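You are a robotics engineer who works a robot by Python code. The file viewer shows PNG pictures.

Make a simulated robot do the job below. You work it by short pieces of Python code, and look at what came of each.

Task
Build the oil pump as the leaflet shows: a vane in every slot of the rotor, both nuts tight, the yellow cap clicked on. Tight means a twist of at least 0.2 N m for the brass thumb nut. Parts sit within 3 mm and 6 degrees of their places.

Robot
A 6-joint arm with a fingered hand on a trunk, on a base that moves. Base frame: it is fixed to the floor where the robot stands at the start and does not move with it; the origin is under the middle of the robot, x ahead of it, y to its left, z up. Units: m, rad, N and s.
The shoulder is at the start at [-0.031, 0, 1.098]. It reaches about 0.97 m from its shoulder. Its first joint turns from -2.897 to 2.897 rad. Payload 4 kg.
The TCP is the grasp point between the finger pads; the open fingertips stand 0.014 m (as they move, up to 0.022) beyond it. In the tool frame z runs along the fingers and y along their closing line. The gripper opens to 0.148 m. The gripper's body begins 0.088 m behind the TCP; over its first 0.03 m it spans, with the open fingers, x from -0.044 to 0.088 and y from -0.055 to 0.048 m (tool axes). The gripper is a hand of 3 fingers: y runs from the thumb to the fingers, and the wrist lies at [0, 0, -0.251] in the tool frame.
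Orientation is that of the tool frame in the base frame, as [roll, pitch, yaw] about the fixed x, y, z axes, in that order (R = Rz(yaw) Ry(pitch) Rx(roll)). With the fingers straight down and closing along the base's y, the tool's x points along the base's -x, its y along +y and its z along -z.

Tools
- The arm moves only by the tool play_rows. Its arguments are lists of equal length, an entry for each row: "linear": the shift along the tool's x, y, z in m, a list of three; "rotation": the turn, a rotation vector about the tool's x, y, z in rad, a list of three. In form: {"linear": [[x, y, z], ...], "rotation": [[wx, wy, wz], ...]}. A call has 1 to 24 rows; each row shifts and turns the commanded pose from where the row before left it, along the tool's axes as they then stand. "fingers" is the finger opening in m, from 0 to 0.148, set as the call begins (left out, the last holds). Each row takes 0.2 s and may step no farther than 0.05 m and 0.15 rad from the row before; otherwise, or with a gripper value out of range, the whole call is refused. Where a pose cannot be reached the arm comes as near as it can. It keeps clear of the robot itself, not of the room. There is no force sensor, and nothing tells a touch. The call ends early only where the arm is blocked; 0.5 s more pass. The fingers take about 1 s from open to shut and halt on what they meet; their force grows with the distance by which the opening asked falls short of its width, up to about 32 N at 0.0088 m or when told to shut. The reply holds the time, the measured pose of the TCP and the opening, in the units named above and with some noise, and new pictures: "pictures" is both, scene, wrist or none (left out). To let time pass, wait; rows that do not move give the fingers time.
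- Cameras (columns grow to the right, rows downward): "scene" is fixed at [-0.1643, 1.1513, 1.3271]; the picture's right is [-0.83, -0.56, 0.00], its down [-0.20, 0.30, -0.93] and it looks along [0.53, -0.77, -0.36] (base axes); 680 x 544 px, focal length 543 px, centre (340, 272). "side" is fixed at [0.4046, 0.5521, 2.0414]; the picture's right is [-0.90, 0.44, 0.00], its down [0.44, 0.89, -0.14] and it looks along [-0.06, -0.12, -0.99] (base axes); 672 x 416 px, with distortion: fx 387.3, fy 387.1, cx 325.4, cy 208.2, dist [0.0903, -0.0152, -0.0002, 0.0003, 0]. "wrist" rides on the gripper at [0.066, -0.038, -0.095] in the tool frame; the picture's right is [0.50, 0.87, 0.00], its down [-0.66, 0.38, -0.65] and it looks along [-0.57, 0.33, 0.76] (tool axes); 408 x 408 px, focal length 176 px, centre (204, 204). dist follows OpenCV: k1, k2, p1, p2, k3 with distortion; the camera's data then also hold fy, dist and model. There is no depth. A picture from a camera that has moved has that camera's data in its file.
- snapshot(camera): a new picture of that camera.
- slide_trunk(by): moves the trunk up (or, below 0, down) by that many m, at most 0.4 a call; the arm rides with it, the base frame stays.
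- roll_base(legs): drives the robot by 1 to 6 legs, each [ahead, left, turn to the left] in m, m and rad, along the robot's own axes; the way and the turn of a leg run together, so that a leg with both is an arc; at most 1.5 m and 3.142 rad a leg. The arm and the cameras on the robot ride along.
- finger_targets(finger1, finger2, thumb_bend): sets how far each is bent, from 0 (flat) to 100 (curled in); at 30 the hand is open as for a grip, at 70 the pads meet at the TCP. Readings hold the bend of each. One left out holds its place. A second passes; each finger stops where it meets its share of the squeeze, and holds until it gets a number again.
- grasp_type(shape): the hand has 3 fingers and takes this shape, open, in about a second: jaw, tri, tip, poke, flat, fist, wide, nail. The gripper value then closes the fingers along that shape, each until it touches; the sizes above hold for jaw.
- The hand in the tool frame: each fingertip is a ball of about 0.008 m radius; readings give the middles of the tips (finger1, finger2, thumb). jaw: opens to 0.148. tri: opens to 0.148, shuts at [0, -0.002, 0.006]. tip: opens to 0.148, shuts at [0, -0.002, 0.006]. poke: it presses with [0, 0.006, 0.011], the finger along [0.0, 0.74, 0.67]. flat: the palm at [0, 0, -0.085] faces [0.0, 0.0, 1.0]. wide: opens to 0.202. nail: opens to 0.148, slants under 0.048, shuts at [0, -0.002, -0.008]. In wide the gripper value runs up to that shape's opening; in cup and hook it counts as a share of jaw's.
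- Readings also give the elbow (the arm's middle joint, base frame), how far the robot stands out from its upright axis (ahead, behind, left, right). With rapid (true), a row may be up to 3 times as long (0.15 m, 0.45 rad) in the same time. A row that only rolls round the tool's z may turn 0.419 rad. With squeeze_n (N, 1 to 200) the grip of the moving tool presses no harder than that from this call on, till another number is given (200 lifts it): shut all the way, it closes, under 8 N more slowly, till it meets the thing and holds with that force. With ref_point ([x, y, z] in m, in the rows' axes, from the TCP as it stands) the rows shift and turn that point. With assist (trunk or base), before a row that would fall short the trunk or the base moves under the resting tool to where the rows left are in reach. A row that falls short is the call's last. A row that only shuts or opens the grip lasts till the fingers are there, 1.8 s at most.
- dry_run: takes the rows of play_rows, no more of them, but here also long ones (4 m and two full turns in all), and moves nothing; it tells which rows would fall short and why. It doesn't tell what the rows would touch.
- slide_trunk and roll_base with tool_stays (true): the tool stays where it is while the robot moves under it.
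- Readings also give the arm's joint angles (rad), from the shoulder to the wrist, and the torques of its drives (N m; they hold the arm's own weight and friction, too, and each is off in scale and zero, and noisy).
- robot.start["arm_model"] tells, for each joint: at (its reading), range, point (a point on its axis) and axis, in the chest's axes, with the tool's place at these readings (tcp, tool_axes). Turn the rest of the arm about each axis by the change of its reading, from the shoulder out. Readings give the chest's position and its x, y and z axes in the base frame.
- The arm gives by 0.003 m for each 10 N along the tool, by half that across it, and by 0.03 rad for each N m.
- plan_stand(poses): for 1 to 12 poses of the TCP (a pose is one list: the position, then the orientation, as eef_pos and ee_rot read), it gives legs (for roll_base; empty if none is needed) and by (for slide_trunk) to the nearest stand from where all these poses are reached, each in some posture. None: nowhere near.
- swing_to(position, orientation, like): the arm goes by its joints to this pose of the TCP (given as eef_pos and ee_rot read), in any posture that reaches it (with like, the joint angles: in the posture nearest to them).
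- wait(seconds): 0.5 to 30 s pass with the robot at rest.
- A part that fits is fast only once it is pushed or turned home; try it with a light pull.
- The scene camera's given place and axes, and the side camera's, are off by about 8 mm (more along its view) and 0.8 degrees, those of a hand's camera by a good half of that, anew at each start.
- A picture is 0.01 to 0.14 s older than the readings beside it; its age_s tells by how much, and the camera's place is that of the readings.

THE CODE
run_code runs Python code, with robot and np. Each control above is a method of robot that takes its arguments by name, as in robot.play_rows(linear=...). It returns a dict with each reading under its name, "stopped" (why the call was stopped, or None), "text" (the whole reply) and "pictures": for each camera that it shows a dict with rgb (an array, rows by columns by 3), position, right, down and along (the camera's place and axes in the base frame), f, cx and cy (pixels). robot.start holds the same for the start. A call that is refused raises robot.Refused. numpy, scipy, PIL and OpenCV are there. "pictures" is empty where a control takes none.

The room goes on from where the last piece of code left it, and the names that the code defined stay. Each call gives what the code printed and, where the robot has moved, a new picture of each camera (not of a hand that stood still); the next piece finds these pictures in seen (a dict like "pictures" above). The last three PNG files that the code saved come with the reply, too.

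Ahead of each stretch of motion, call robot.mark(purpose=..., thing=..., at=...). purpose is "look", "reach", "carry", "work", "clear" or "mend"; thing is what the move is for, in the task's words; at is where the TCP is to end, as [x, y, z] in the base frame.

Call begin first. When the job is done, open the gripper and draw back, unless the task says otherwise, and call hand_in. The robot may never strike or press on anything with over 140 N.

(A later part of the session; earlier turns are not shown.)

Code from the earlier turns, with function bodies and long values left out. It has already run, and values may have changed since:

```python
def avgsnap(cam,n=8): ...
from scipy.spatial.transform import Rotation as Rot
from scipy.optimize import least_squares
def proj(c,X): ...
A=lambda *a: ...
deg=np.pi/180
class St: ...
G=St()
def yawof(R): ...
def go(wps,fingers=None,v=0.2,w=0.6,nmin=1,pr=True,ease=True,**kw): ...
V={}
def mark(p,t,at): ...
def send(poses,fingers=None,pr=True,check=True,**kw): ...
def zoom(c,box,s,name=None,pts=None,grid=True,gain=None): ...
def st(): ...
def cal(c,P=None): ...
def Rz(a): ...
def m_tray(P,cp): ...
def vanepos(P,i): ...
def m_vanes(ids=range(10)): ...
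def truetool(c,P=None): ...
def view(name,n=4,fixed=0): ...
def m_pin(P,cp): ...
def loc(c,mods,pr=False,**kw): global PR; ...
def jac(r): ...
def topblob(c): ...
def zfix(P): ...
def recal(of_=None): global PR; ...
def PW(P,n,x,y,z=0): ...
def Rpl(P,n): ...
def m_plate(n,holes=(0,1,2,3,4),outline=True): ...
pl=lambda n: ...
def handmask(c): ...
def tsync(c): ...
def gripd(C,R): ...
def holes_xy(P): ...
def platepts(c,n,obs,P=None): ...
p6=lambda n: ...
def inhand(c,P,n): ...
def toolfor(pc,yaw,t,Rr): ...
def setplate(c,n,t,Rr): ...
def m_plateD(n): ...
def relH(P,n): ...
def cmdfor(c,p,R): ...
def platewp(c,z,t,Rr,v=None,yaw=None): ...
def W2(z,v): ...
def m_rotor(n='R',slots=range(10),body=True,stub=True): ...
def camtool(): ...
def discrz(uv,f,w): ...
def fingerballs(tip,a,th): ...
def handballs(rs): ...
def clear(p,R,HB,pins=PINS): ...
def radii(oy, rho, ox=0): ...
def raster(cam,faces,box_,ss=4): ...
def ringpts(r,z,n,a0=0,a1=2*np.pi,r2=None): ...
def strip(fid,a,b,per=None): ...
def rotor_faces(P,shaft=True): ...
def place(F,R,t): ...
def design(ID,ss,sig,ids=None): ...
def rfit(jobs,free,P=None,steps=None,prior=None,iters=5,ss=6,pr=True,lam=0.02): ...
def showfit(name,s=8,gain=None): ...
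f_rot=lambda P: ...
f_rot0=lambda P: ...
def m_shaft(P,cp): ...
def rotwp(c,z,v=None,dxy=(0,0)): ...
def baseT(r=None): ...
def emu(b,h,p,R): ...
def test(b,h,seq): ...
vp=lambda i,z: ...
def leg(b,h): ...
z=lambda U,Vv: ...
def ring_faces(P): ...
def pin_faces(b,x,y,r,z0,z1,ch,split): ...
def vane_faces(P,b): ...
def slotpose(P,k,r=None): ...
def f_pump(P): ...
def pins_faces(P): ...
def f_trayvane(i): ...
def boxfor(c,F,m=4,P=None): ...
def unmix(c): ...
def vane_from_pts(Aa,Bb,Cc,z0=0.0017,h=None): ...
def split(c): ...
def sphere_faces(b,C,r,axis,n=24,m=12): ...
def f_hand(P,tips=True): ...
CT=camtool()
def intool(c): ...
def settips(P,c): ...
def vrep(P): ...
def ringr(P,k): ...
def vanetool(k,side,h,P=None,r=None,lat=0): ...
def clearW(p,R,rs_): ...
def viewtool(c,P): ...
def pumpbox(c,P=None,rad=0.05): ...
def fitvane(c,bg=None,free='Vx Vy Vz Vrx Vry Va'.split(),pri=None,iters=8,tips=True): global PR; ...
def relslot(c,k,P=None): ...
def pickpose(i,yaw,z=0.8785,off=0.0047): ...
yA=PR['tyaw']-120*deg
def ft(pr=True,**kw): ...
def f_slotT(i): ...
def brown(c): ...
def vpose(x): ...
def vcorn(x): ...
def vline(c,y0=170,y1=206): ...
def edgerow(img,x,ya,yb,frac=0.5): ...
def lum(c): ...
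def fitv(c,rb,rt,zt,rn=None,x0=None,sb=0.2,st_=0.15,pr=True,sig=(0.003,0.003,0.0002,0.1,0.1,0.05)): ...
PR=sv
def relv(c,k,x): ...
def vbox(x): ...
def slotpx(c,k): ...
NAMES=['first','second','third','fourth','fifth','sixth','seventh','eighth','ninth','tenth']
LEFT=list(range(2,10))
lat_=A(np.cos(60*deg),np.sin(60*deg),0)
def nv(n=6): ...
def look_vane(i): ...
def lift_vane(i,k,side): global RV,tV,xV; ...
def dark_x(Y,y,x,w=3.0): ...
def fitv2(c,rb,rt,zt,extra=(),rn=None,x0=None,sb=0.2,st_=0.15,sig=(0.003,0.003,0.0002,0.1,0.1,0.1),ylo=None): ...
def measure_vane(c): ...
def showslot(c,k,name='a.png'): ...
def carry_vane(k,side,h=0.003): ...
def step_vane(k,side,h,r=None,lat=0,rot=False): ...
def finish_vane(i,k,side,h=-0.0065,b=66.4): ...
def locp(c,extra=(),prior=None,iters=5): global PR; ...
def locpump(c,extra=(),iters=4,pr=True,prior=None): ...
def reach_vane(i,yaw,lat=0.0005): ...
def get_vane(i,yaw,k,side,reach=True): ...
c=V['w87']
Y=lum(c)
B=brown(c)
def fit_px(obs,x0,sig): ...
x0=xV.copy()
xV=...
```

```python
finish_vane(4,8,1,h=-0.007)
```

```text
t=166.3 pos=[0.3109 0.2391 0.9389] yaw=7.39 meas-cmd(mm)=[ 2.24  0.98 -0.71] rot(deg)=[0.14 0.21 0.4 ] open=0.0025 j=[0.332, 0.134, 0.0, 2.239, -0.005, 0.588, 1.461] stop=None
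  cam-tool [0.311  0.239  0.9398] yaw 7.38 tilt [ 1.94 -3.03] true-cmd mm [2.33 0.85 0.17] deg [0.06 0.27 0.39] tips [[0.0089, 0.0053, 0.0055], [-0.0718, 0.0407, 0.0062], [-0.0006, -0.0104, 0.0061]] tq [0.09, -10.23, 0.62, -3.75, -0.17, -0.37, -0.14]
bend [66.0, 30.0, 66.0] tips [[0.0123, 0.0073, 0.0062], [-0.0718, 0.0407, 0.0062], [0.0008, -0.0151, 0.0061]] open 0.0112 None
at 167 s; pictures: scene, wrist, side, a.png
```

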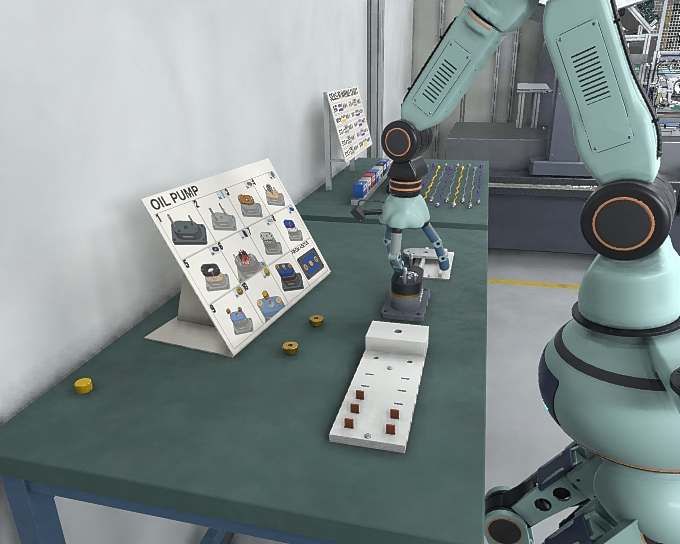

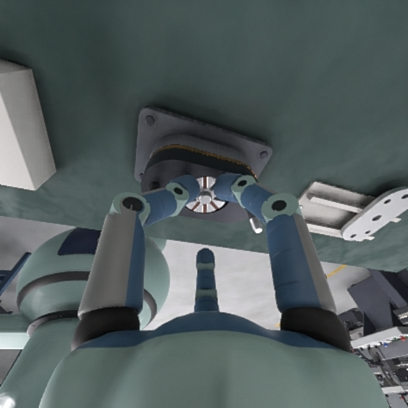

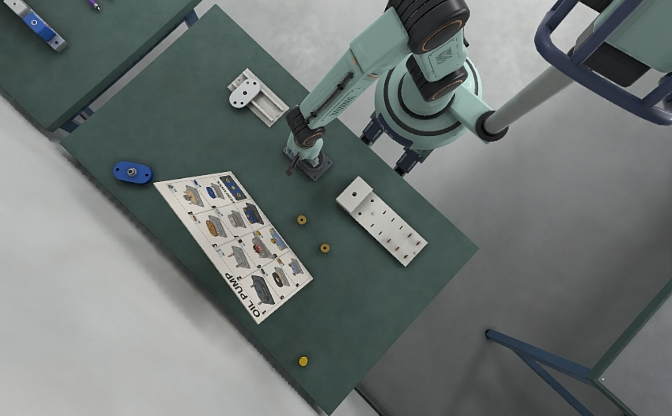

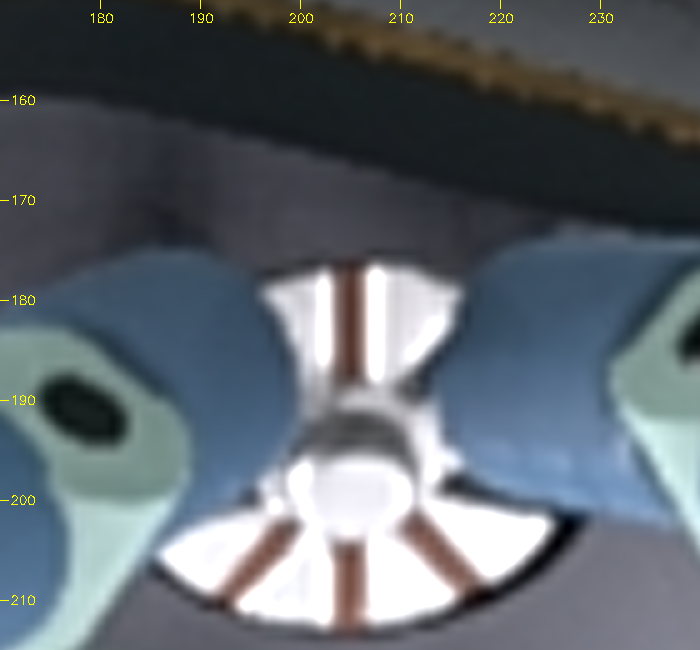

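```python
def reach_vane(i,yaw,lat=0.0005):
    p,R=pickpose(i,yaw,z=0.8786,off=0.0054);p=p-R@lat_*lat-G.offT
    mark('reach',NAMES[i]+' vane',p)
    q=G.p.copy();d=p-q;d[2]=0;d/=np.linalg.norm(d)
    dy=Rot.from_matrix(R@G.R.T).as_rotvec();Rm=Rot.from_rotvec(dy*0.85).as_matrix()@G.R
    go([(q+A(0,0,0.02),None,0.12),(A(q[0],q[1],0.985),None),(A(p[0],p[1],0.965)-d*0.05,Rm),(A(p[0],p[1],0.915),R),(p+A(0,0,0.015),R,0.12),(p,R,0.05)],v=0.22,w=0.7,squeeze_n=20)
    LEFT.remove(i);return look_vane(i)
G.offT=A(0.0001,0.0006,0)
def get_vane(i,yaw,k,side,reach=True):
    if reach: reach_vane(i,yaw)
    if abs(G.x0[1]-0.0005)>0.0016 or abs(G.x0[0]-0.0054)>0.0016 or not 0.0015<G.e[2]<0.0036: print('NOT CENTRED');return
    d=np.clip((G.x0[1]*1000-0.5)/1.47,-0.5,0.5)*0.4
    ft(finger1=round(69.7-d,1),thumb_bend=round(69.7+d,1))
    c=nv(4);zoom(c,(180,160,235,215),9,'a.png');loc(c,[m_tray,m_vanes(LEFT)] if LEFT else [m_tray]);p_,R_=truetool(c)
    G.e=Rz(30*deg)@R_.T@(vanepos(PR,i)+A(0,0,PR['vz'])-p_);print('z in hand',G.e[2])
    if G.r['opening']>0.002: print('LOOSE');return
    lift_vane(i,k,side);return True
get_vane(5,yA,5,-1)
```

```text
t=170.2 pos=[0.1933 0.5771 0.8771] yaw=-10.49 meas-cmd(mm)=[-1.04 -0.41 -1.5 ] rot(deg)=[-0.01  0.47  0.15] open=0.0111 j=[-0.569, 0.384, 0.0, 2.087, -0.145, 0.55, 2.782] stop=None
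  cam-tool [0.1949 0.577  0.8784] yaw -10.43 tilt [-0.46  0.12] true-cmd mm [ 0.52 -0.54 -0.18] deg [0.12 0.46 0.2 ] tips [[0.0123, 0.0073, 0.0062], [-0.0718, 0.0407, 0.0062], [0.0008, -0.0151, 0.0061]] tq [-1.8, -14.33, 0.57, -3.11, -0.17, -0.34, -0.15]
w91 [0.1942 0.5777 0.8785] cam [ 0.61 -0.71 -0.04] eef [-0.95 -0.59 -1.36] cmd [ 0.09 -0.17  0.14] tilt [-0.46  0.1 ] yaw -10.47
vane top in hand (along,lat,z) [5.74 0.19 2.62]
along,lat,z mm [5.58 0.15 2.61] tilt lat, inplane, yaw [ 0.4 -0.   0.1] bottom (along,lat,z) [ 5.57 -0.01 24.  ] px [[206.0, 173.07], [206.51, 187.84], [206.36, 199.48]]
bend [69.0, 30.0, 69.0] tips [[0.0079, 0.0046, 0.007], [-0.0718, 0.0407, 0.0062], [0.0007, -0.0096, 0.0057]] open 0.0025 None
w92 [0.1941 0.5777 0.8786] cam [ 0.67 -0.76 -0.01] eef [-0.94 -0.62 -1.37] cmd [ 0.2  -0.21  0.03] tilt [-0.43  0.16] yaw -10.46
z in hand 0.002733867110002016
LOOSE
at 171 s; pictures: scene, wrist, side, a.png
```

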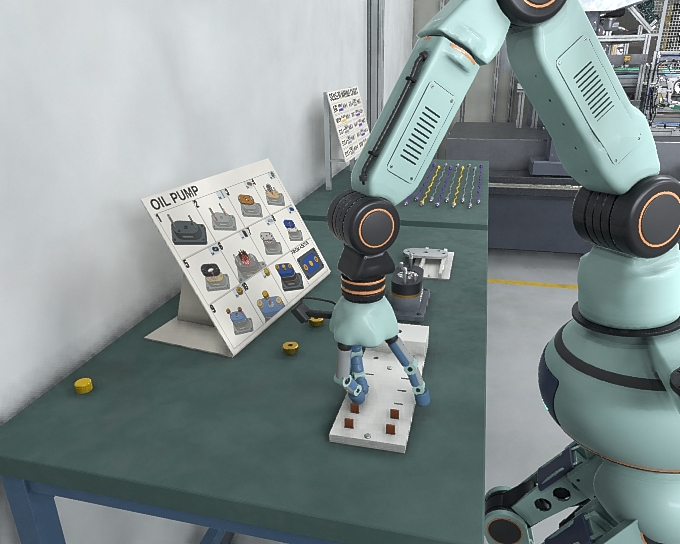

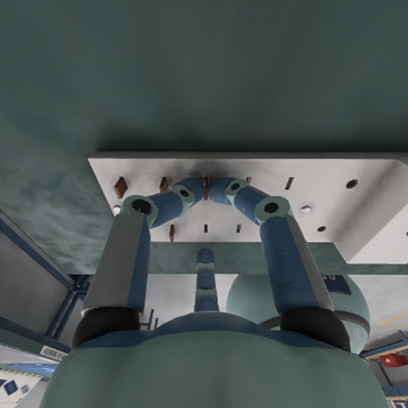

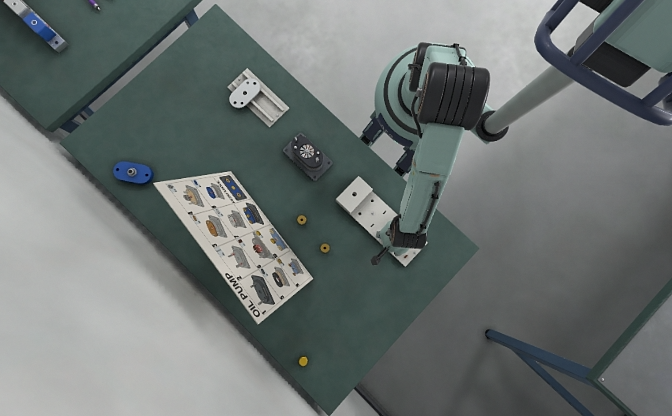

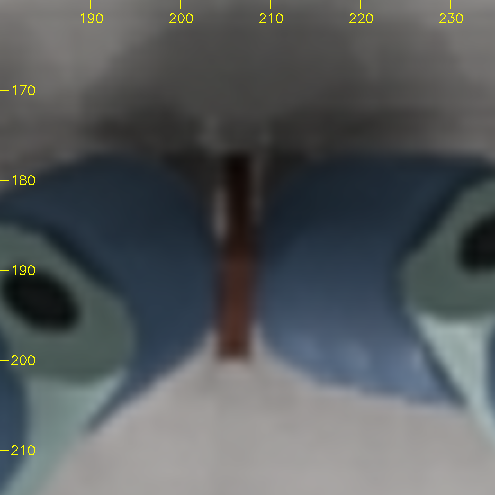

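```python
ft(finger1=70.4,thumb_bend=70.5)
c=lift_vane(5,5,-1)
```

```text
bend [70.0, 30.0, 67.0] tips [[0.0091, 0.0028, 0.0059], [-0.0718, 0.0407, 0.0062], [-0.0007, -0.0093, 0.0043]] open 0.0005 None
t=173.9 pos=[0.1996 0.5636 0.9047] yaw=-10.49 meas-cmd(mm)=[0.29 0.24 0.1 ] rot(deg)=[0.05 0.46 0.15] open=0.0002 j=[-0.543, 0.309, 0.0, 2.105, -0.127, 0.602, 2.737] stop=None
  cam-tool [0.1996 0.5629 0.905 ] yaw -10.40 tilt [-0.57  0.08] true-cmd mm [ 0.27 -0.49  0.39] deg [0.09 0.57 0.24] tips [[0.0065, 0.0031, 0.0058], [-0.0718, 0.0407, 0.0062], [0.0003, -0.009, 0.0052]] tq [-1.58, -12.54, 0.63, -4.02, -0.23, -0.21, -0.14]
[173.16  82.65  38.81] [199.53 113.26 163.65] [[174.36, 201.06], [175.36, 201.16], [176.36, 201.36], [177.36, 201.46]]
along,lat,z mm [ 5.31 -0.78  2.74] tilt lat, inplane, yaw [10.   1.  -1.8] bottom [ 5.69 -4.5  23.8 ] px [[200.45, 173.17], [205.03, 188.15], [205.4, 199.54]]
at 174 s; pictures: scene, wrist, side, b.png
```

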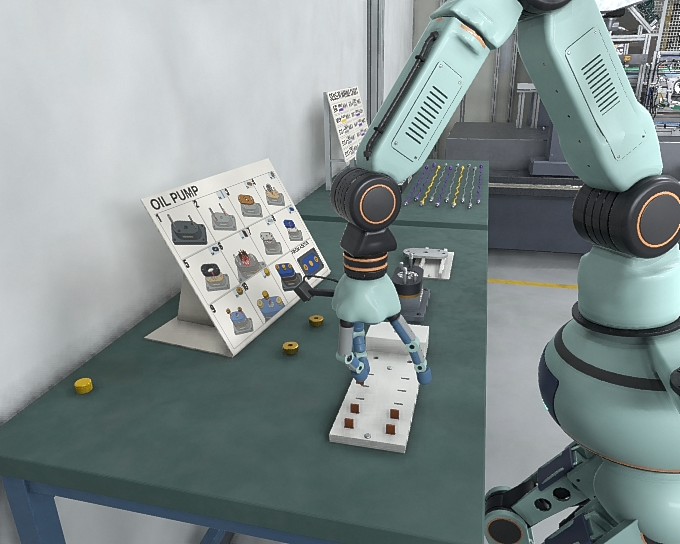

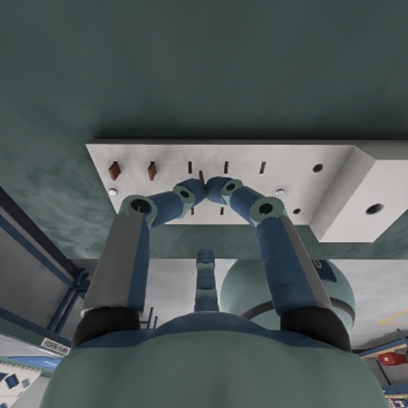

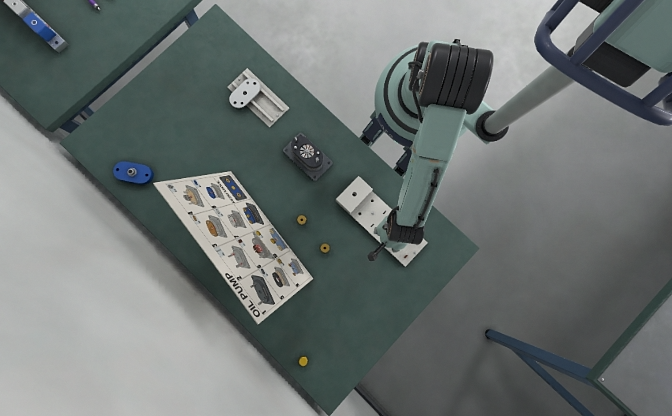

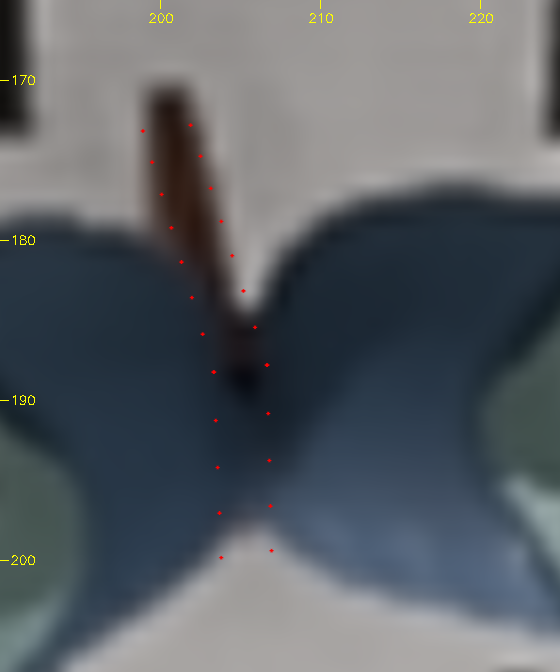

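```python
c=view('w94',n=10,fixed=24);G.n=94
loc(c,[m_tray,m_vanes(LEFT)])
S=c['S'];p_,R_=truetool(c)
def vworld(x,p_,R_):
    t,R=vpose(x);w,h=PR['Vw'],PR['Vh']
    return np.array([p_+R_@(t+R@A(a,0,z)) for a,z in[(w,h),(-w,h),(-w,0),(w,0),(0,h),(w,h/2),(-w,h/2),(w,h*.75),(-w,h*.75)]])
x=A(0.0053,-0.0008,0.0068,10*deg,1*deg,0)
cs=cal(S);ref=np.vstack([vanepos(PR,i)+Rz(PR['tyaw'])@A(0,s*PR['Vw'],0)+A(0,0,z) for i in LEFT for s in(1,-1) for z in(PR['vz'],PR['tz'])])
zoom(S,(340,362,410,440),14,'a.png',pts=[(proj(cs,vworld(x,p_,R_)),(255,0,0)),(proj(cs,ref),(0,255,0))])
zoom(c,(192,164,216,204),24,'b.png',gain=(0,110))
Y=lum(c);B=brown(c)
print(np.arange(197,209)+0.5)
for y in list(range(168,201)): print(y+0.5,Y[y,197:209].round().astype(int),B[y,199:209].round().astype(int))
```

```text
w94 [0.1995 0.5635 0.9051] cam [ 0.09 -0.61 -0.07] eef [ 0.11  0.12 -0.36] cmd [-0.18 -0.12 -0.46] tilt [-0.58  0.08] yaw -10.41
[197.5 198.5 199.5 200.5 201.5 202.5 203.5 204.5 205.5 206.5 207.5 208.5]
168.5 [148 149 150 152 151 149 149 149 150 153 155 157] [ 0 -2  0 -2 -1 -2 -1  0  0 -1]
169.5 [149 150 149 149 149 153 152 151 152 153 157 158] [ 3  5  4  1  1  2  0  0  0 -2]
170.5 [152 142 109  90 102 148 154 152 148 149 153 158] [10 17 13  6  2  1  2  1  0 -2]
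171.5 [154 141  74  36  64 129 153 154 148 148 152 158] [21 30 28 13  2  0  1  0  0 -2]
172.5 [154 145  71  30  53 111 153 153 147 148 149 153] [26 42 37 20  3 -1 -1  1 -1 -1]
173.5 [155 147  75  35  39  86 153 154 148 148 148 151] [28 45 45 26  6 -1 -2 -1  0  2]
174.5 [151 144  77  38  36  78 152 154 147 149 149 152] [29 46 48 34 11  2 -1 -1  1  0]
175.5 [149 141  80  40  37  65 129 151 147 150 151 153] [31 50 54 40 17  4  0  0  2  1]
176.5 [149 141  84  42  39  54 110 149 150 150 152 155] [33 53 57 45 24  6  0  1  2  2]
177.5 [152 142  88  44  39  47  98 153 151 147 152 155] [33 53 59 51 28  9  0 -1  1  3]
178.5 [140 139  91  50  39  36  82 153 154 152 157 156] [33 50 59 50 32 10  1  0  1  1]
179.5 [ 77  92  79  58  40  32  71 144 158 159 154 131] [29 45 55 51 33 11  1  1 -1 -1]
180.5 [ 44  51  56  58  44  34  62 131 164 159 118  72] [18 31 45 49 33 15  3 -2  0 -2]
181.5 [ 47  45  45  48  46  38  53 116 167 150  78  35] [ 3 14 31 41 35 18  3 -3 -2 -3]
182.5 [ 47  46  44  44  44  42  37  96 169 115  46  34] [-5  0 12 28 33 19  4  1 -4 -9]
183.5 [ 46  45  44  44  43  43  36  84 156  87  31  36] [-13  -8   1  16  27  21   6   1  -5  -9]
184.5 [46 44 44 43 41 40 36 47 79 46 32 37] [-13 -12  -7   6  23  26  16   1  -7 -12]
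185.5 [46 44 44 43 42 39 37 29 29 33 34 37] [-12 -14  -9   0  18  31  25   5  -9 -12]
186.5 [45 44 44 43 41 38 36 28 28 34 35 36] [-16 -15 -14  -4  14  33  30   8  -9 -11]
187.5 [45 45 45 44 43 38 36 26 25 31 33 36] [-13 -14 -12  -5  10  27  27  10  -6 -12]
188.5 [48 47 47 46 44 40 35 18 12 27 32 36] [-13 -14 -12  -7   1  13  14   4  -8 -11]
189.5 [49 49 48 47 45 41 37 28 17 28 32 36] [-12 -12 -11  -9  -6   0   0  -2  -8  -9]
190.5 [50 50 50 49 47 43 39 36 29 31 32 36] [-13 -14 -13 -11 -11  -8  -5  -3  -7  -6]
191.5 [51 51 51 50 48 45 40 38 36 33 34 38] [-14 -13 -12 -11 -11  -8  -6  -5  -5  -7]
192.5 [53 52 52 51 50 47 42 39 38 36 38 45] [-13 -13 -12 -12  -9  -7  -6  -4  -5  -7]
193.5 [53 52 52 51 51 49 44 41 42 44 45 53] [-14 -11 -13 -11  -9  -7  -7  -5  -5  -7]
194.5 [53 53 53 52 53 51 49 46 47 51 54 62] [-13 -13 -11 -10 -10  -9  -6  -3  -5  -4]
195.5 [54 54 54 54 55 54 53 52 56 60 69 73] [-12 -11  -8  -8  -8  -6  -2  -2  -1  -1]
196.5 [55 55 56 56 57 56 55 57 67 69 78 81] [-11 -11  -8  -9  -4   4   7   6   0   0]
197.5 [56 57 57 59 59 58 58 69 82 91 86 87] [-13 -12  -9  -5   3  15  17  12   4   0]
198.5 [ 57  59  59  60  61  61  75 110 126 137 111  92] [-12 -13 -10  -2   8  14  17  12   5   2]
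199.5 [ 59  60  62  62  63  73 114 156 161 162 148 118] [-12 -11  -8  -3   2   6   7   8   4   2]
200.5 [ 61  63  66  65  79 110 150 164 162 162 163 158] [-9 -8 -5 -3 -3 -1  1  3  2  0]
at 174 s; pictures: a.png, b.png
```

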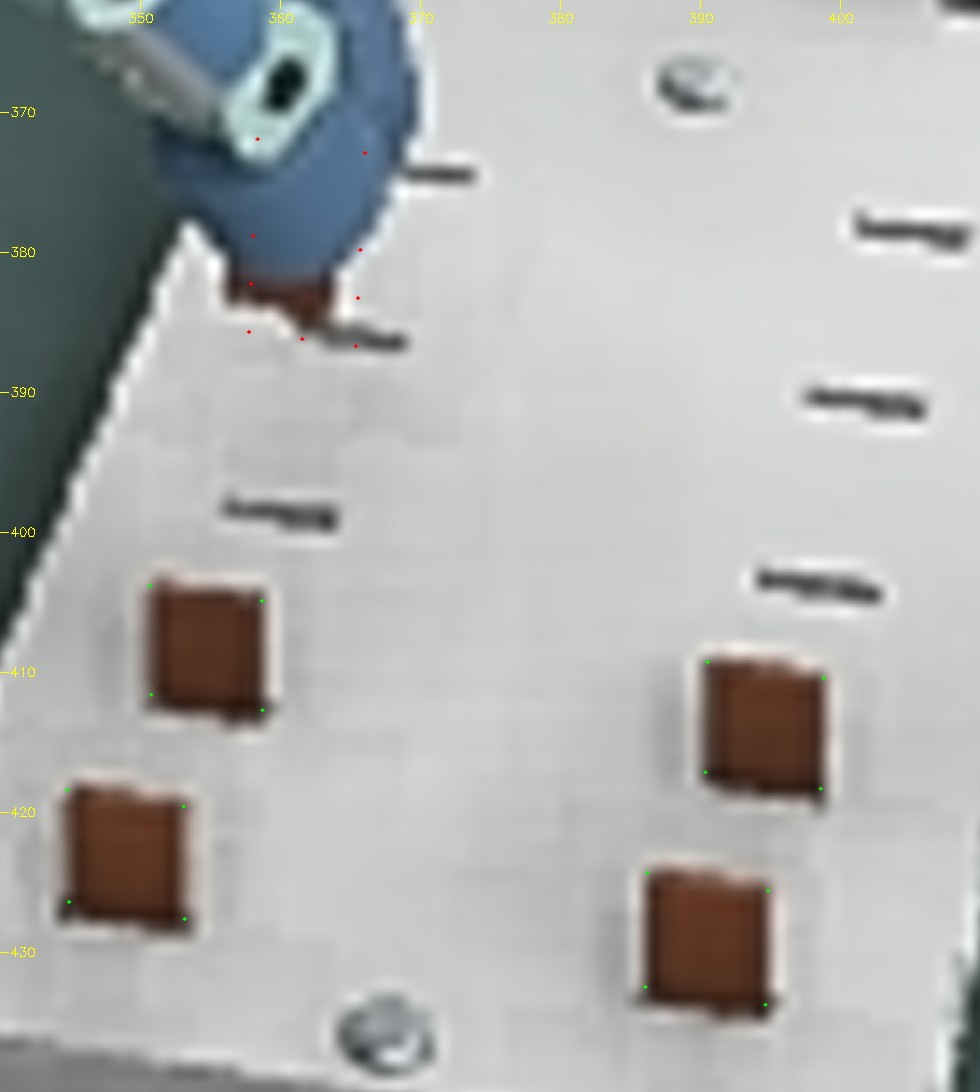

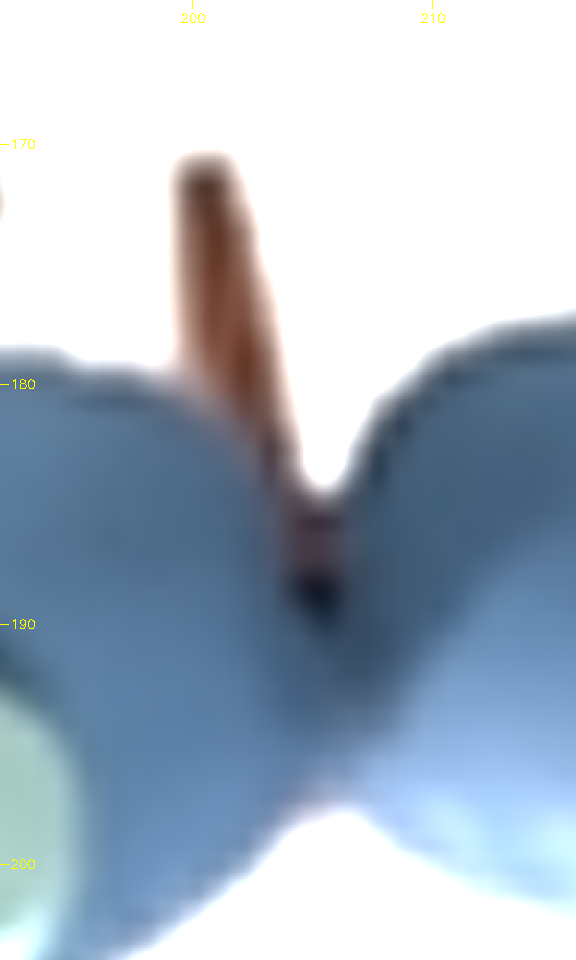

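```python
def f2(x):
    t,R=vpose(x);w,h=PR['Vw'],PR['Vh'];u=vcorn(x);fb=proj(CT,np.array([t+R@A(-w,0,h)]))[0]
    e=[(u[0,0]-200.45)/.15,(u[0,1]-170.55)/.2,(np.interp(178,[u[0,1],fb[1]],[u[0,0],fb[0]])-200.9)/.25,(u[2,0]-205.5)/.5,(u[2,1]-198.3)/.5]
    e+=[(np.interp(y,u[:2,1],u[:2,0])-xx)/.2 for y,xx in[(175.5,201.45),(179.5,202.1),(183.3,202.9)]]
    q=proj(cs,vworld(x,p_,R_)[:2])+A(0,0.5)
    e+=list(((q-np.array([[356.2,383.6],[363.9,384.7]]))/A(0.3,0.4)).ravel())
    return np.r_[e,(x-A(0.005,-0.001,0.004,0.17,0.05,0))/A(.004,.003,.003,.2,.2,.15)]
s=least_squares(f2,x,x_scale=[.001,.001,.001,.05,.05,.05]);x=s.x;print(s.fun.round(1))
t,R=vpose(x);print('along,lat,z mm',(x[:3]*1000).round(2),'tilt lat, inplane, yaw',(x[3:]/deg).round(1),'bottom',(Rz(30*deg)@(t+R@A(0,0,PR['Vh']))*1000).round(2),vcorn(x).round(1))
print(np.sqrt(np.diag(np.linalg.inv(s.jac.T@s.jac))))
zoom(c,(192,164,216,204),20,'b.png',gain=(0,110),pts=vbox(x))
print(vworld(x,p_,R_)[:2],vanepos(PR,5))
tV,RV=vpose(x);xV=x
pe,Re=vanetool(5,-1,-0.005);print(pe,yawof(Re)/deg,Re[:2,2]/deg,[round(clearW(pe,Re,[r,0.082,r])*1000,1) for r in(0.0085,0.0125,0.0148)],(pe+Re@A(-0.0718,0.0407,0.0062)))
```

```text
[-0.5  0.6  1.  -1.2 -0.3 -0.4  0.5  0.4 -0.4 -0.  -0.4  0.6  0.2 -0.1 -0.3 -0.2  0.3 -0.5]
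along,lat,z mm [ 5.95 -1.41  3.11] tilt lat, inplane, yaw [ 7.7  6.  -4.5] bottom [ 8.19 -4.28 24.18] [[200.4 170.7]
 [203.9 187.6]
 [204.9 198.2]]
[0.0008 0.0002 0.0004 0.0113 0.0395 0.0227]
[[0.2107 0.5726 0.8814]
 [0.2003 0.568  0.8802]] [0.1997 0.5794 0.    ]
[0.3104 0.2113 0.9389] 75.05234153011446 [ 8.9917 -3.774 ] [np.float64(1.9), np.float64(2.2), np.float64(2.9)] [0.3317 0.1313 0.9413]
at 174 s; pictures: b.png
```

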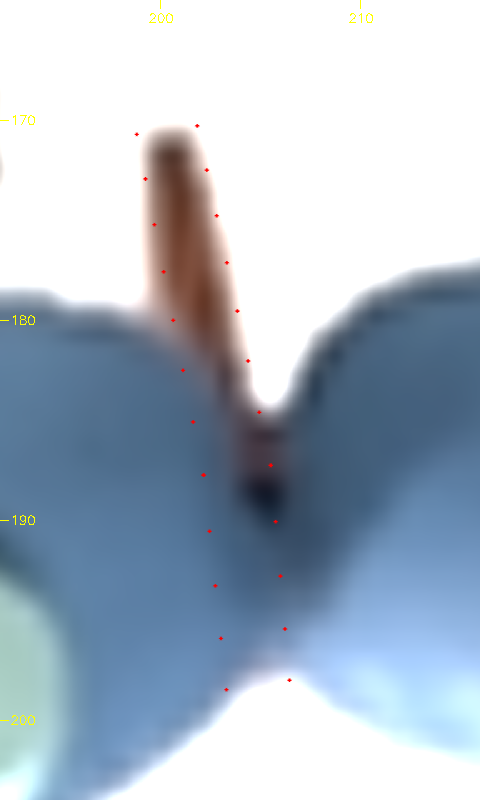

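```python
mark('mend','sixth vane',pickpose(5,yA)[0])
foot=tV+RV@A(0,0,PR['Vh'])
def trayaim(c,i,h):
    p_,R_=truetool(c);d=R_@RV[:,0];dy=(PR['tyaw']-np.pi/2)-np.arctan2(d[1],d[0]);dy=(dy+np.pi/2)%np.pi-np.pi/2
    R=Rz(dy)@R_;p=vanepos(PR,i)+A(0,0,PR['tz']+h)-R@foot;return cmdfor(c,p,R)
pc,Rc=trayaim(c,5,0.0018);print((pc-G.p)*1000,yawof(Rc)/deg)
go([(pc,Rc)],v=0.06,nmin=2)
c=nv(8);st();loc(c,[m_tray,m_vanes(LEFT)])
p_,R_=truetool(c);Rs=Rz(PR['tyaw']-np.pi/2)
print([(Rs.T@(q-vanepos(PR,5)-A(0,0,PR['tz']))*1000).round(2) for q in vworld(xV,p_,R_)[:2]])
sl=f_slotT(5)(PR)[0][1]
zoom(c,(190,164,218,204),22,'a.png',gain=(0,150),pts=[(vbox(xV),(255,0,0)),(proj(cal(c),sl),(0,255,0))])
```

```text
[ -6.3232   9.6064 -16.1457] -14.932346768315535
t=174.8 pos=[0.1927 0.5738 0.8896] yaw=-14.67 meas-cmd(mm)=[-0.29  0.83  1.15] rot(deg)=[0.09 0.45 0.26] open=0.0002 j=[-0.567, 0.354, 0.0, 2.096, -0.14, 0.569, 2.848] stop=None
  cam-tool [0.1928 0.5726 0.889 ] yaw -14.62 tilt [-0.4   0.06] true-cmd mm [-0.2  -0.37  0.54] deg [0.07 0.4  0.31] tips [[0.0065, 0.0031, 0.0058], [-0.0718, 0.0407, 0.0062], [-0.0003, -0.0077, 0.0063]] tq [-1.69, -13.3, 0.76, -3.84, -0.14, -0.37, -0.15]
w95 [0.1933 0.5737 0.8891] cam [-0.51 -1.08 -0.13] eef [-0.6   0.12  0.48] cmd [-0.31 -0.71 -0.67] tilt [-0.4   0.06] yaw -14.65
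[array([6.05, 0.48, 2.64]), array([-5.3 ,  0.47,  1.4 ])]
at 175 s; pictures: scene, wrist, side, a.png
```

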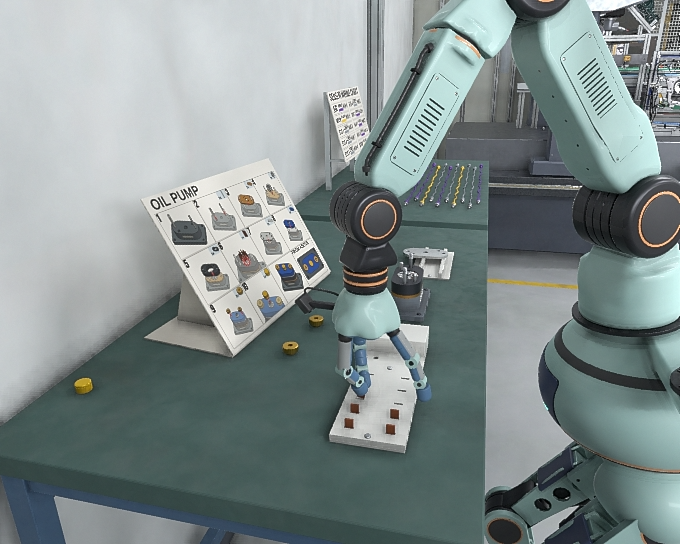

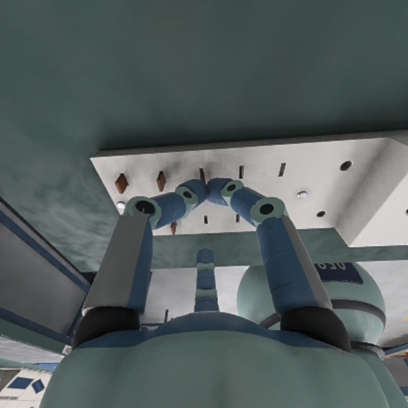

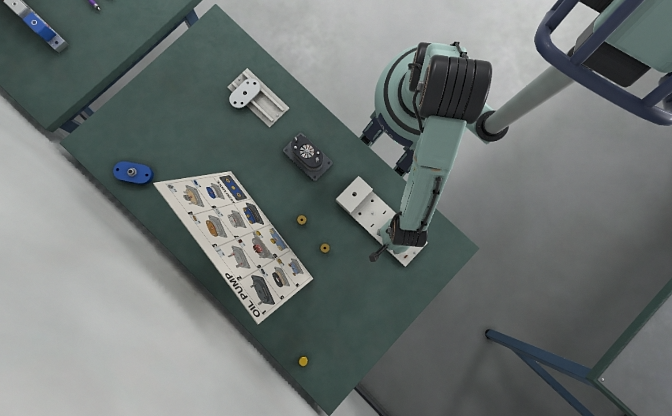

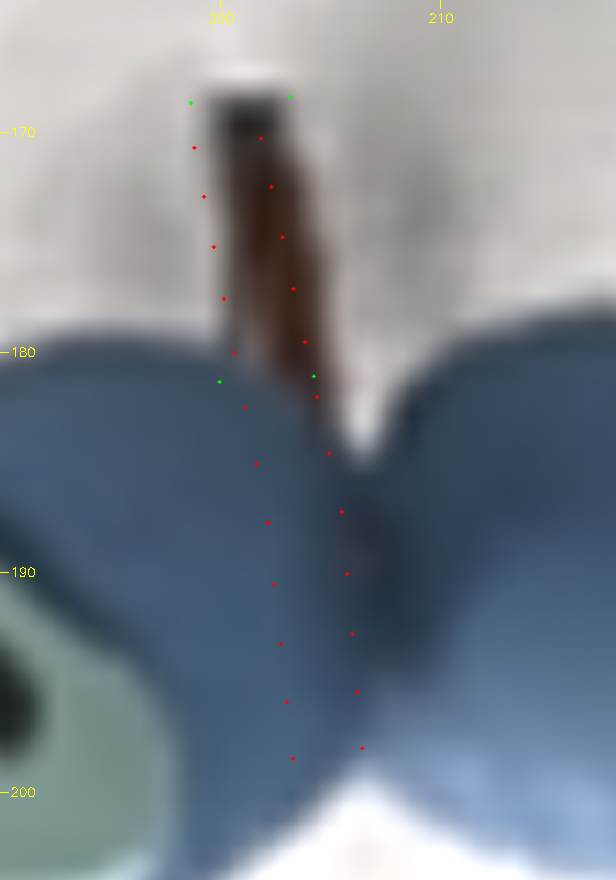

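```python
d=-G.R@lat_*0.0007;d[2]=0
send([(G.p+d*1.0+A(0,0,-0.0003),G.R),(G.p+d+A(0,0,-0.0025),G.R),(G.p+d+A(0,0,-0.0055),G.R)])
c=nv(8);st();loc(c,[m_tray,m_vanes(LEFT)])
zoom(c,(190,164,218,204),22,'a.png',gain=(0,150),pts=[(vbox(xV),(255,0,0)),(proj(cal(c),sl),(0,255,0))])
S=avgsnap('scene',12);zoom(S,(335,372,385,420),14,'b.png')
```

```text
t=175.6 pos=[0.193  0.5742 0.8829] yaw=-14.67 meas-cmd(mm)=[ 0.2   0.56 -0.05] rot(deg)=[0.09 0.45 0.26] open=0.0002 j=[-0.565, 0.367, 0.0, 2.098, -0.141, 0.555, 2.85] stop=None
  cam-tool [0.1928 0.5735 0.8836] yaw -14.61 tilt [-0.43  0.07] true-cmd mm [ 0.04 -0.16  0.67] deg [0.07 0.43 0.33] tips [[0.0065, 0.0031, 0.0058], [-0.0718, 0.0407, 0.0062], [-0.0003, -0.0077, 0.0063]] tq [-1.23, -13.81, 0.72, -3.24, -0.17, -0.33, -0.15]
w96 [0.1935 0.5742 0.8835] cam [-0.61 -0.71  0.12] eef [-0.46  0.   -0.61] cmd [-0.65 -0.55 -0.55] tilt [-0.43  0.08] yaw -14.62
at 176 s; pictures: scene, wrist, side, a.png, b.png
```

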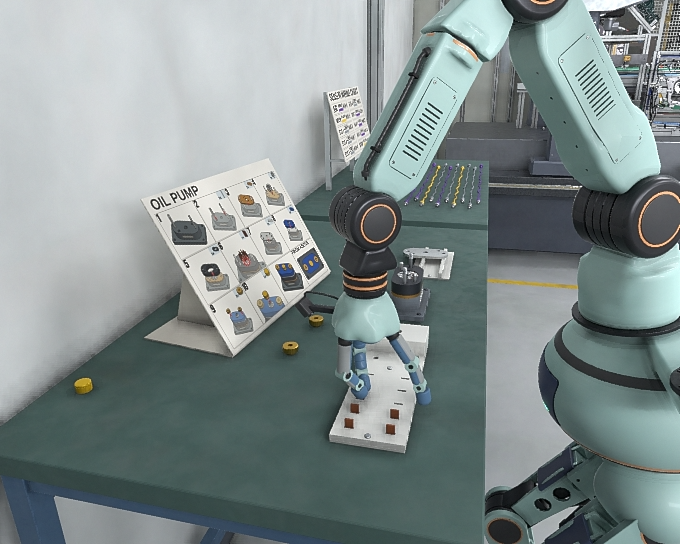

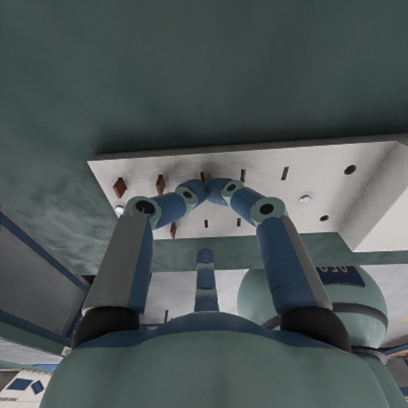

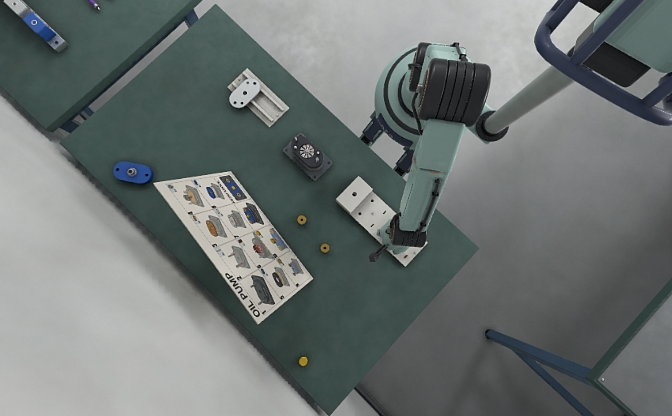

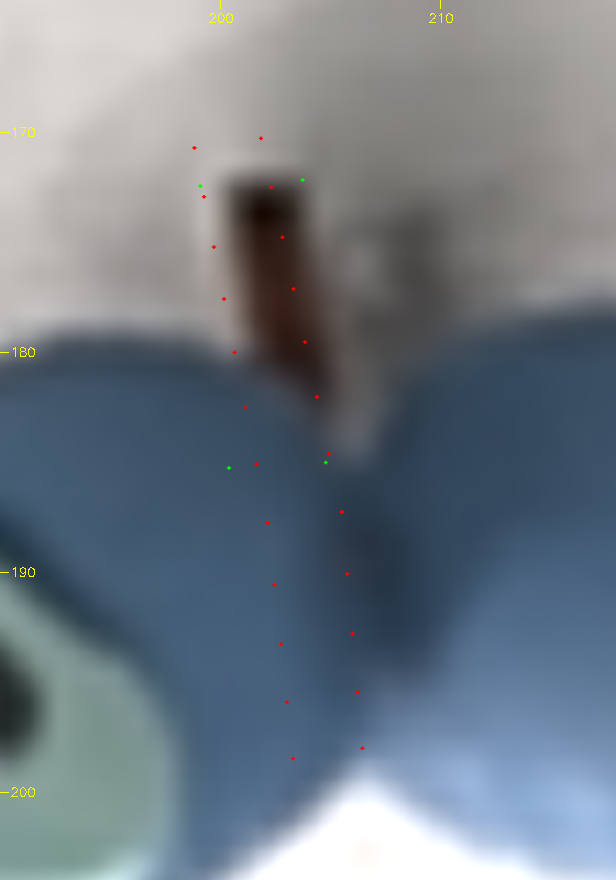

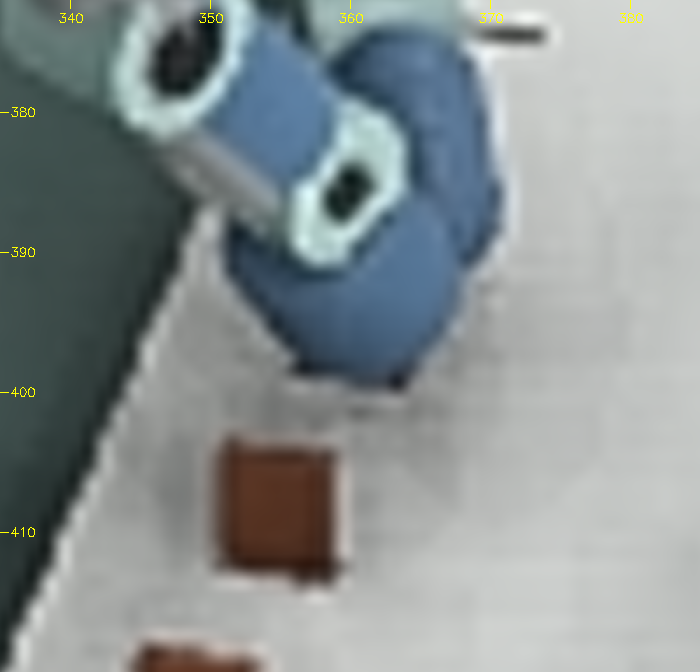

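```python
go([(G.p+A(0,0,-0.002)+d*0.6,None)],v=0.02,squeeze_n=10)
ft(finger1=66,thumb_bend=65.3)
c=nv(4);zoom(c,(180,160,235,215),10,'b.png')
Y=lum(c);L=vline(c);print(L[(L[:,0]>186)&(L[:,0]<200)].round(1).tolist())
```

```text
t=176.3 pos=[0.1915 0.5744 0.8809] yaw=-14.67 meas-cmd(mm)=[-1.2   0.35 -0.05] rot(deg)=[0.09 0.45 0.26] open=0.0018 j=[-0.567, 0.372, 0.0, 2.098, -0.143, 0.552, 2.854] stop=None
bend [66.0, 30.0, 65.0] tips [[0.0124, 0.0081, 0.0063], [-0.0718, 0.0407, 0.0062], [-0.0002, -0.0167, 0.0057]] open 0.0133 None
[[186.5, 205.0, 83.2], [187.5, 205.2, 87.8], [188.5, 205.3, 85.3], [189.5, 205.3, 89.8], [190.5, 205.5, 90.9], [191.5, 205.6, 93.1], [192.5, 205.7, 94.4], [193.5, 205.8, 87.8], [194.5, 205.8, 67.4], [195.5, 205.8, 33.9], [196.5, 205.7, 13.6], [197.5, 205.5, 4.6], [198.5, 207.1, 3.7], [199.5, 204.6, 3.4]]
at 177 s; pictures: scene, wrist, side, b.png
```

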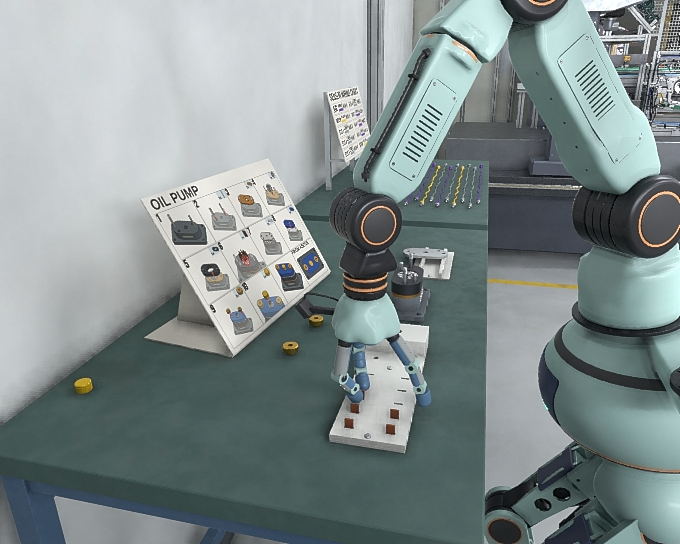

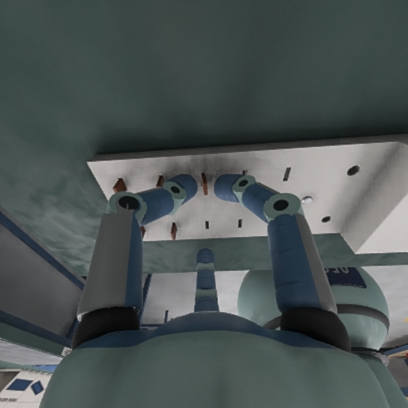

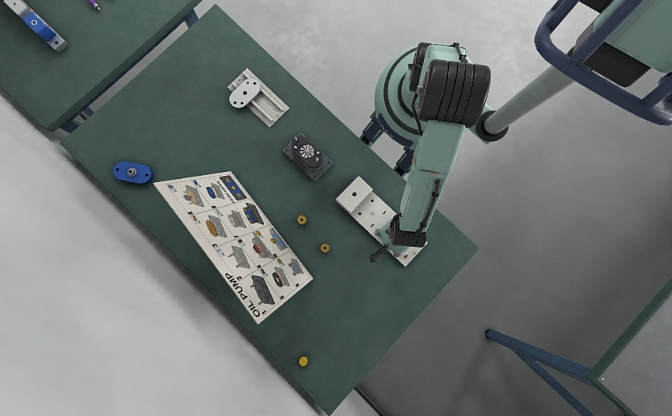

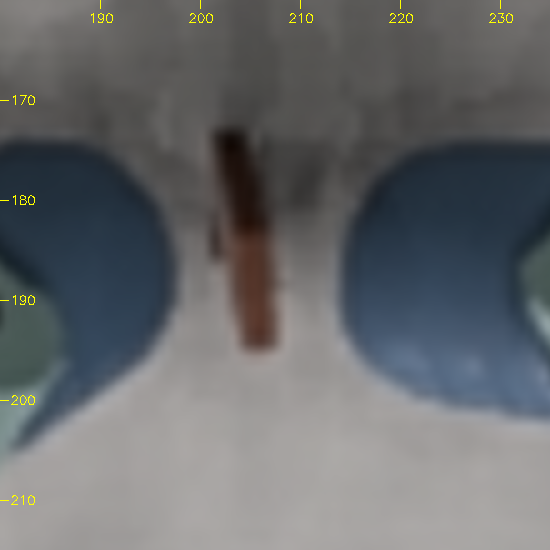

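```python
c=V[f'w{G.n}'];loc(c,[m_tray,m_vanes(LEFT)])
p,R=pickpose(5,yA,z=0.8784,off=0.0054);p=p+R@lat_*0.0000;pc,Rc=cmdfor(c,p,R)
go([(pc,Rc)],v=0.03,nmin=2,squeeze_n=8)
look_vane(5)
def get_vane(i,yaw,k,side,reach=True):
    if reach: reach_vane(i,yaw)
    if abs(G.x0[1]-0.0005)>0.002 or abs(G.x0[0]-0.0054)>0.0016 or not 0.0015<G.e[2]<0.0033: print('NOT CENTRED');return
    ft(finger1=69.9,thumb_bend=69.9)
    c=nv(4);zoom(c,(180,160,235,215),9,'a.png');loc(c,[m_tray,m_vanes(LEFT)] if LEFT else [m_tray]);p_,R_=truetool(c)
    G.e=Rz(30*deg)@R_.T@(vanepos(PR,i)+A(0,0,PR['vz'])-p_);print('z in hand',G.e[2])
    if G.r['opening']>0.0033: print('LOOSE');return
    lift_vane(i,k,side);return True
get_vane(5,yA,5,-1,reach=False)
```

```text
w97 [0.1928 0.575  0.8815] cam [-0.3  -0.98 -0.03] eef [-1.25 -0.56 -0.51] cmd [-0.15 -0.91 -0.56] tilt [-0.48  0.1 ] yaw -14.65
t=177.9 pos=[0.1943 0.5762 0.8767] yaw=-11.00 meas-cmd(mm)=[-0.15 -0.54 -1.14] rot(deg)=[ 0.13  0.36 -0.09] open=0.0134 j=[-0.572, 0.382, 0.0, 2.093, -0.164, 0.539, 2.81] stop=None
  cam-tool [0.1955 0.5766 0.8774] yaw -10.89 tilt [ 0.18 -0.03] true-cmd mm [ 1.06 -0.13 -0.46] deg [0.04 0.31 0.02] tips [[0.0124, 0.0081, 0.0063], [-0.0718, 0.0407, 0.0062], [-0.0002, -0.0167, 0.0057]] tq [-1.2, -14.05, 0.72, -3.46, -0.07, -0.34, -0.19]
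w98 [0.195  0.5775 0.8778] cam [ 0.49 -0.86 -0.42] eef [-0.72 -1.27 -1.1 ] cmd [-0.57 -0.73  0.04] tilt [ 0.16 -0.01] yaw -10.88
vane top in hand (along,lat,z) [ 5.05 -0.33  2.02]
along,lat,z mm [4.89 1.3  1.99] tilt lat, inplane, yaw [ 6.8 -0.1 -3.7] bottom (along,lat,z) [ 4.86 -1.21 23.23] px [[204.14, 174.32], [207.57, 189.12], [208.29, 200.61]]
bend [70.0, 30.0, 69.0] tips [[0.0071, 0.0051, 0.0058], [-0.0718, 0.0407, 0.0062], [0.0, -0.0097, 0.0062]] open 0.0016 None
w99 [0.1951 0.5773 0.8782] cam [ 0.34 -0.8  -0.58] eef [-0.81 -1.19 -1.21] cmd [-0.66 -0.56 -0.37] tilt [0.19 0.02] yaw -10.92
z in hand 0.00242720110875777
t=180.7 pos=[0.1997 0.5628 0.9033] yaw=-11.00 meas-cmd(mm)=[ 0.28  0.22 -0.54] rot(deg)=[ 0.25  0.34 -0.08] open=0.0026 j=[-0.546, 0.311, 0.0, 2.11, -0.143, 0.592, 2.763] stop=None
  cam-tool [0.2002 0.5625 0.9028] yaw -10.91 tilt [0.09 0.14] true-cmd mm [ 0.82 -0.07 -1.01] deg [0.2 0.4 0. ] tips [[0.008, 0.0057, 0.0058], [-0.0718, 0.0407, 0.0062], [0.0, -0.0097, 0.0062]] tq [-1.63, -12.64, 0.51, -4.07, -0.21, -0.21, -0.12]
[173.58 153.69  41.68] [200.68  49.63 166.78] [[174.78, 205.08], [175.78, 205.13], [176.78, 205.18], [177.78, 205.33], [199.88, 206.97], [199.28, 206.97]]
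along,lat,z mm [4.19 0.69 2.43] tilt lat, inplane, yaw [4.9 3.5 0.4] bottom [ 5.49 -1.15 23.7 ] px [[204.7, 173.58], [207.29, 189.78], [206.96, 200.7]]
at 181 s; pictures: scene, wrist, side, a.png, b.png
```

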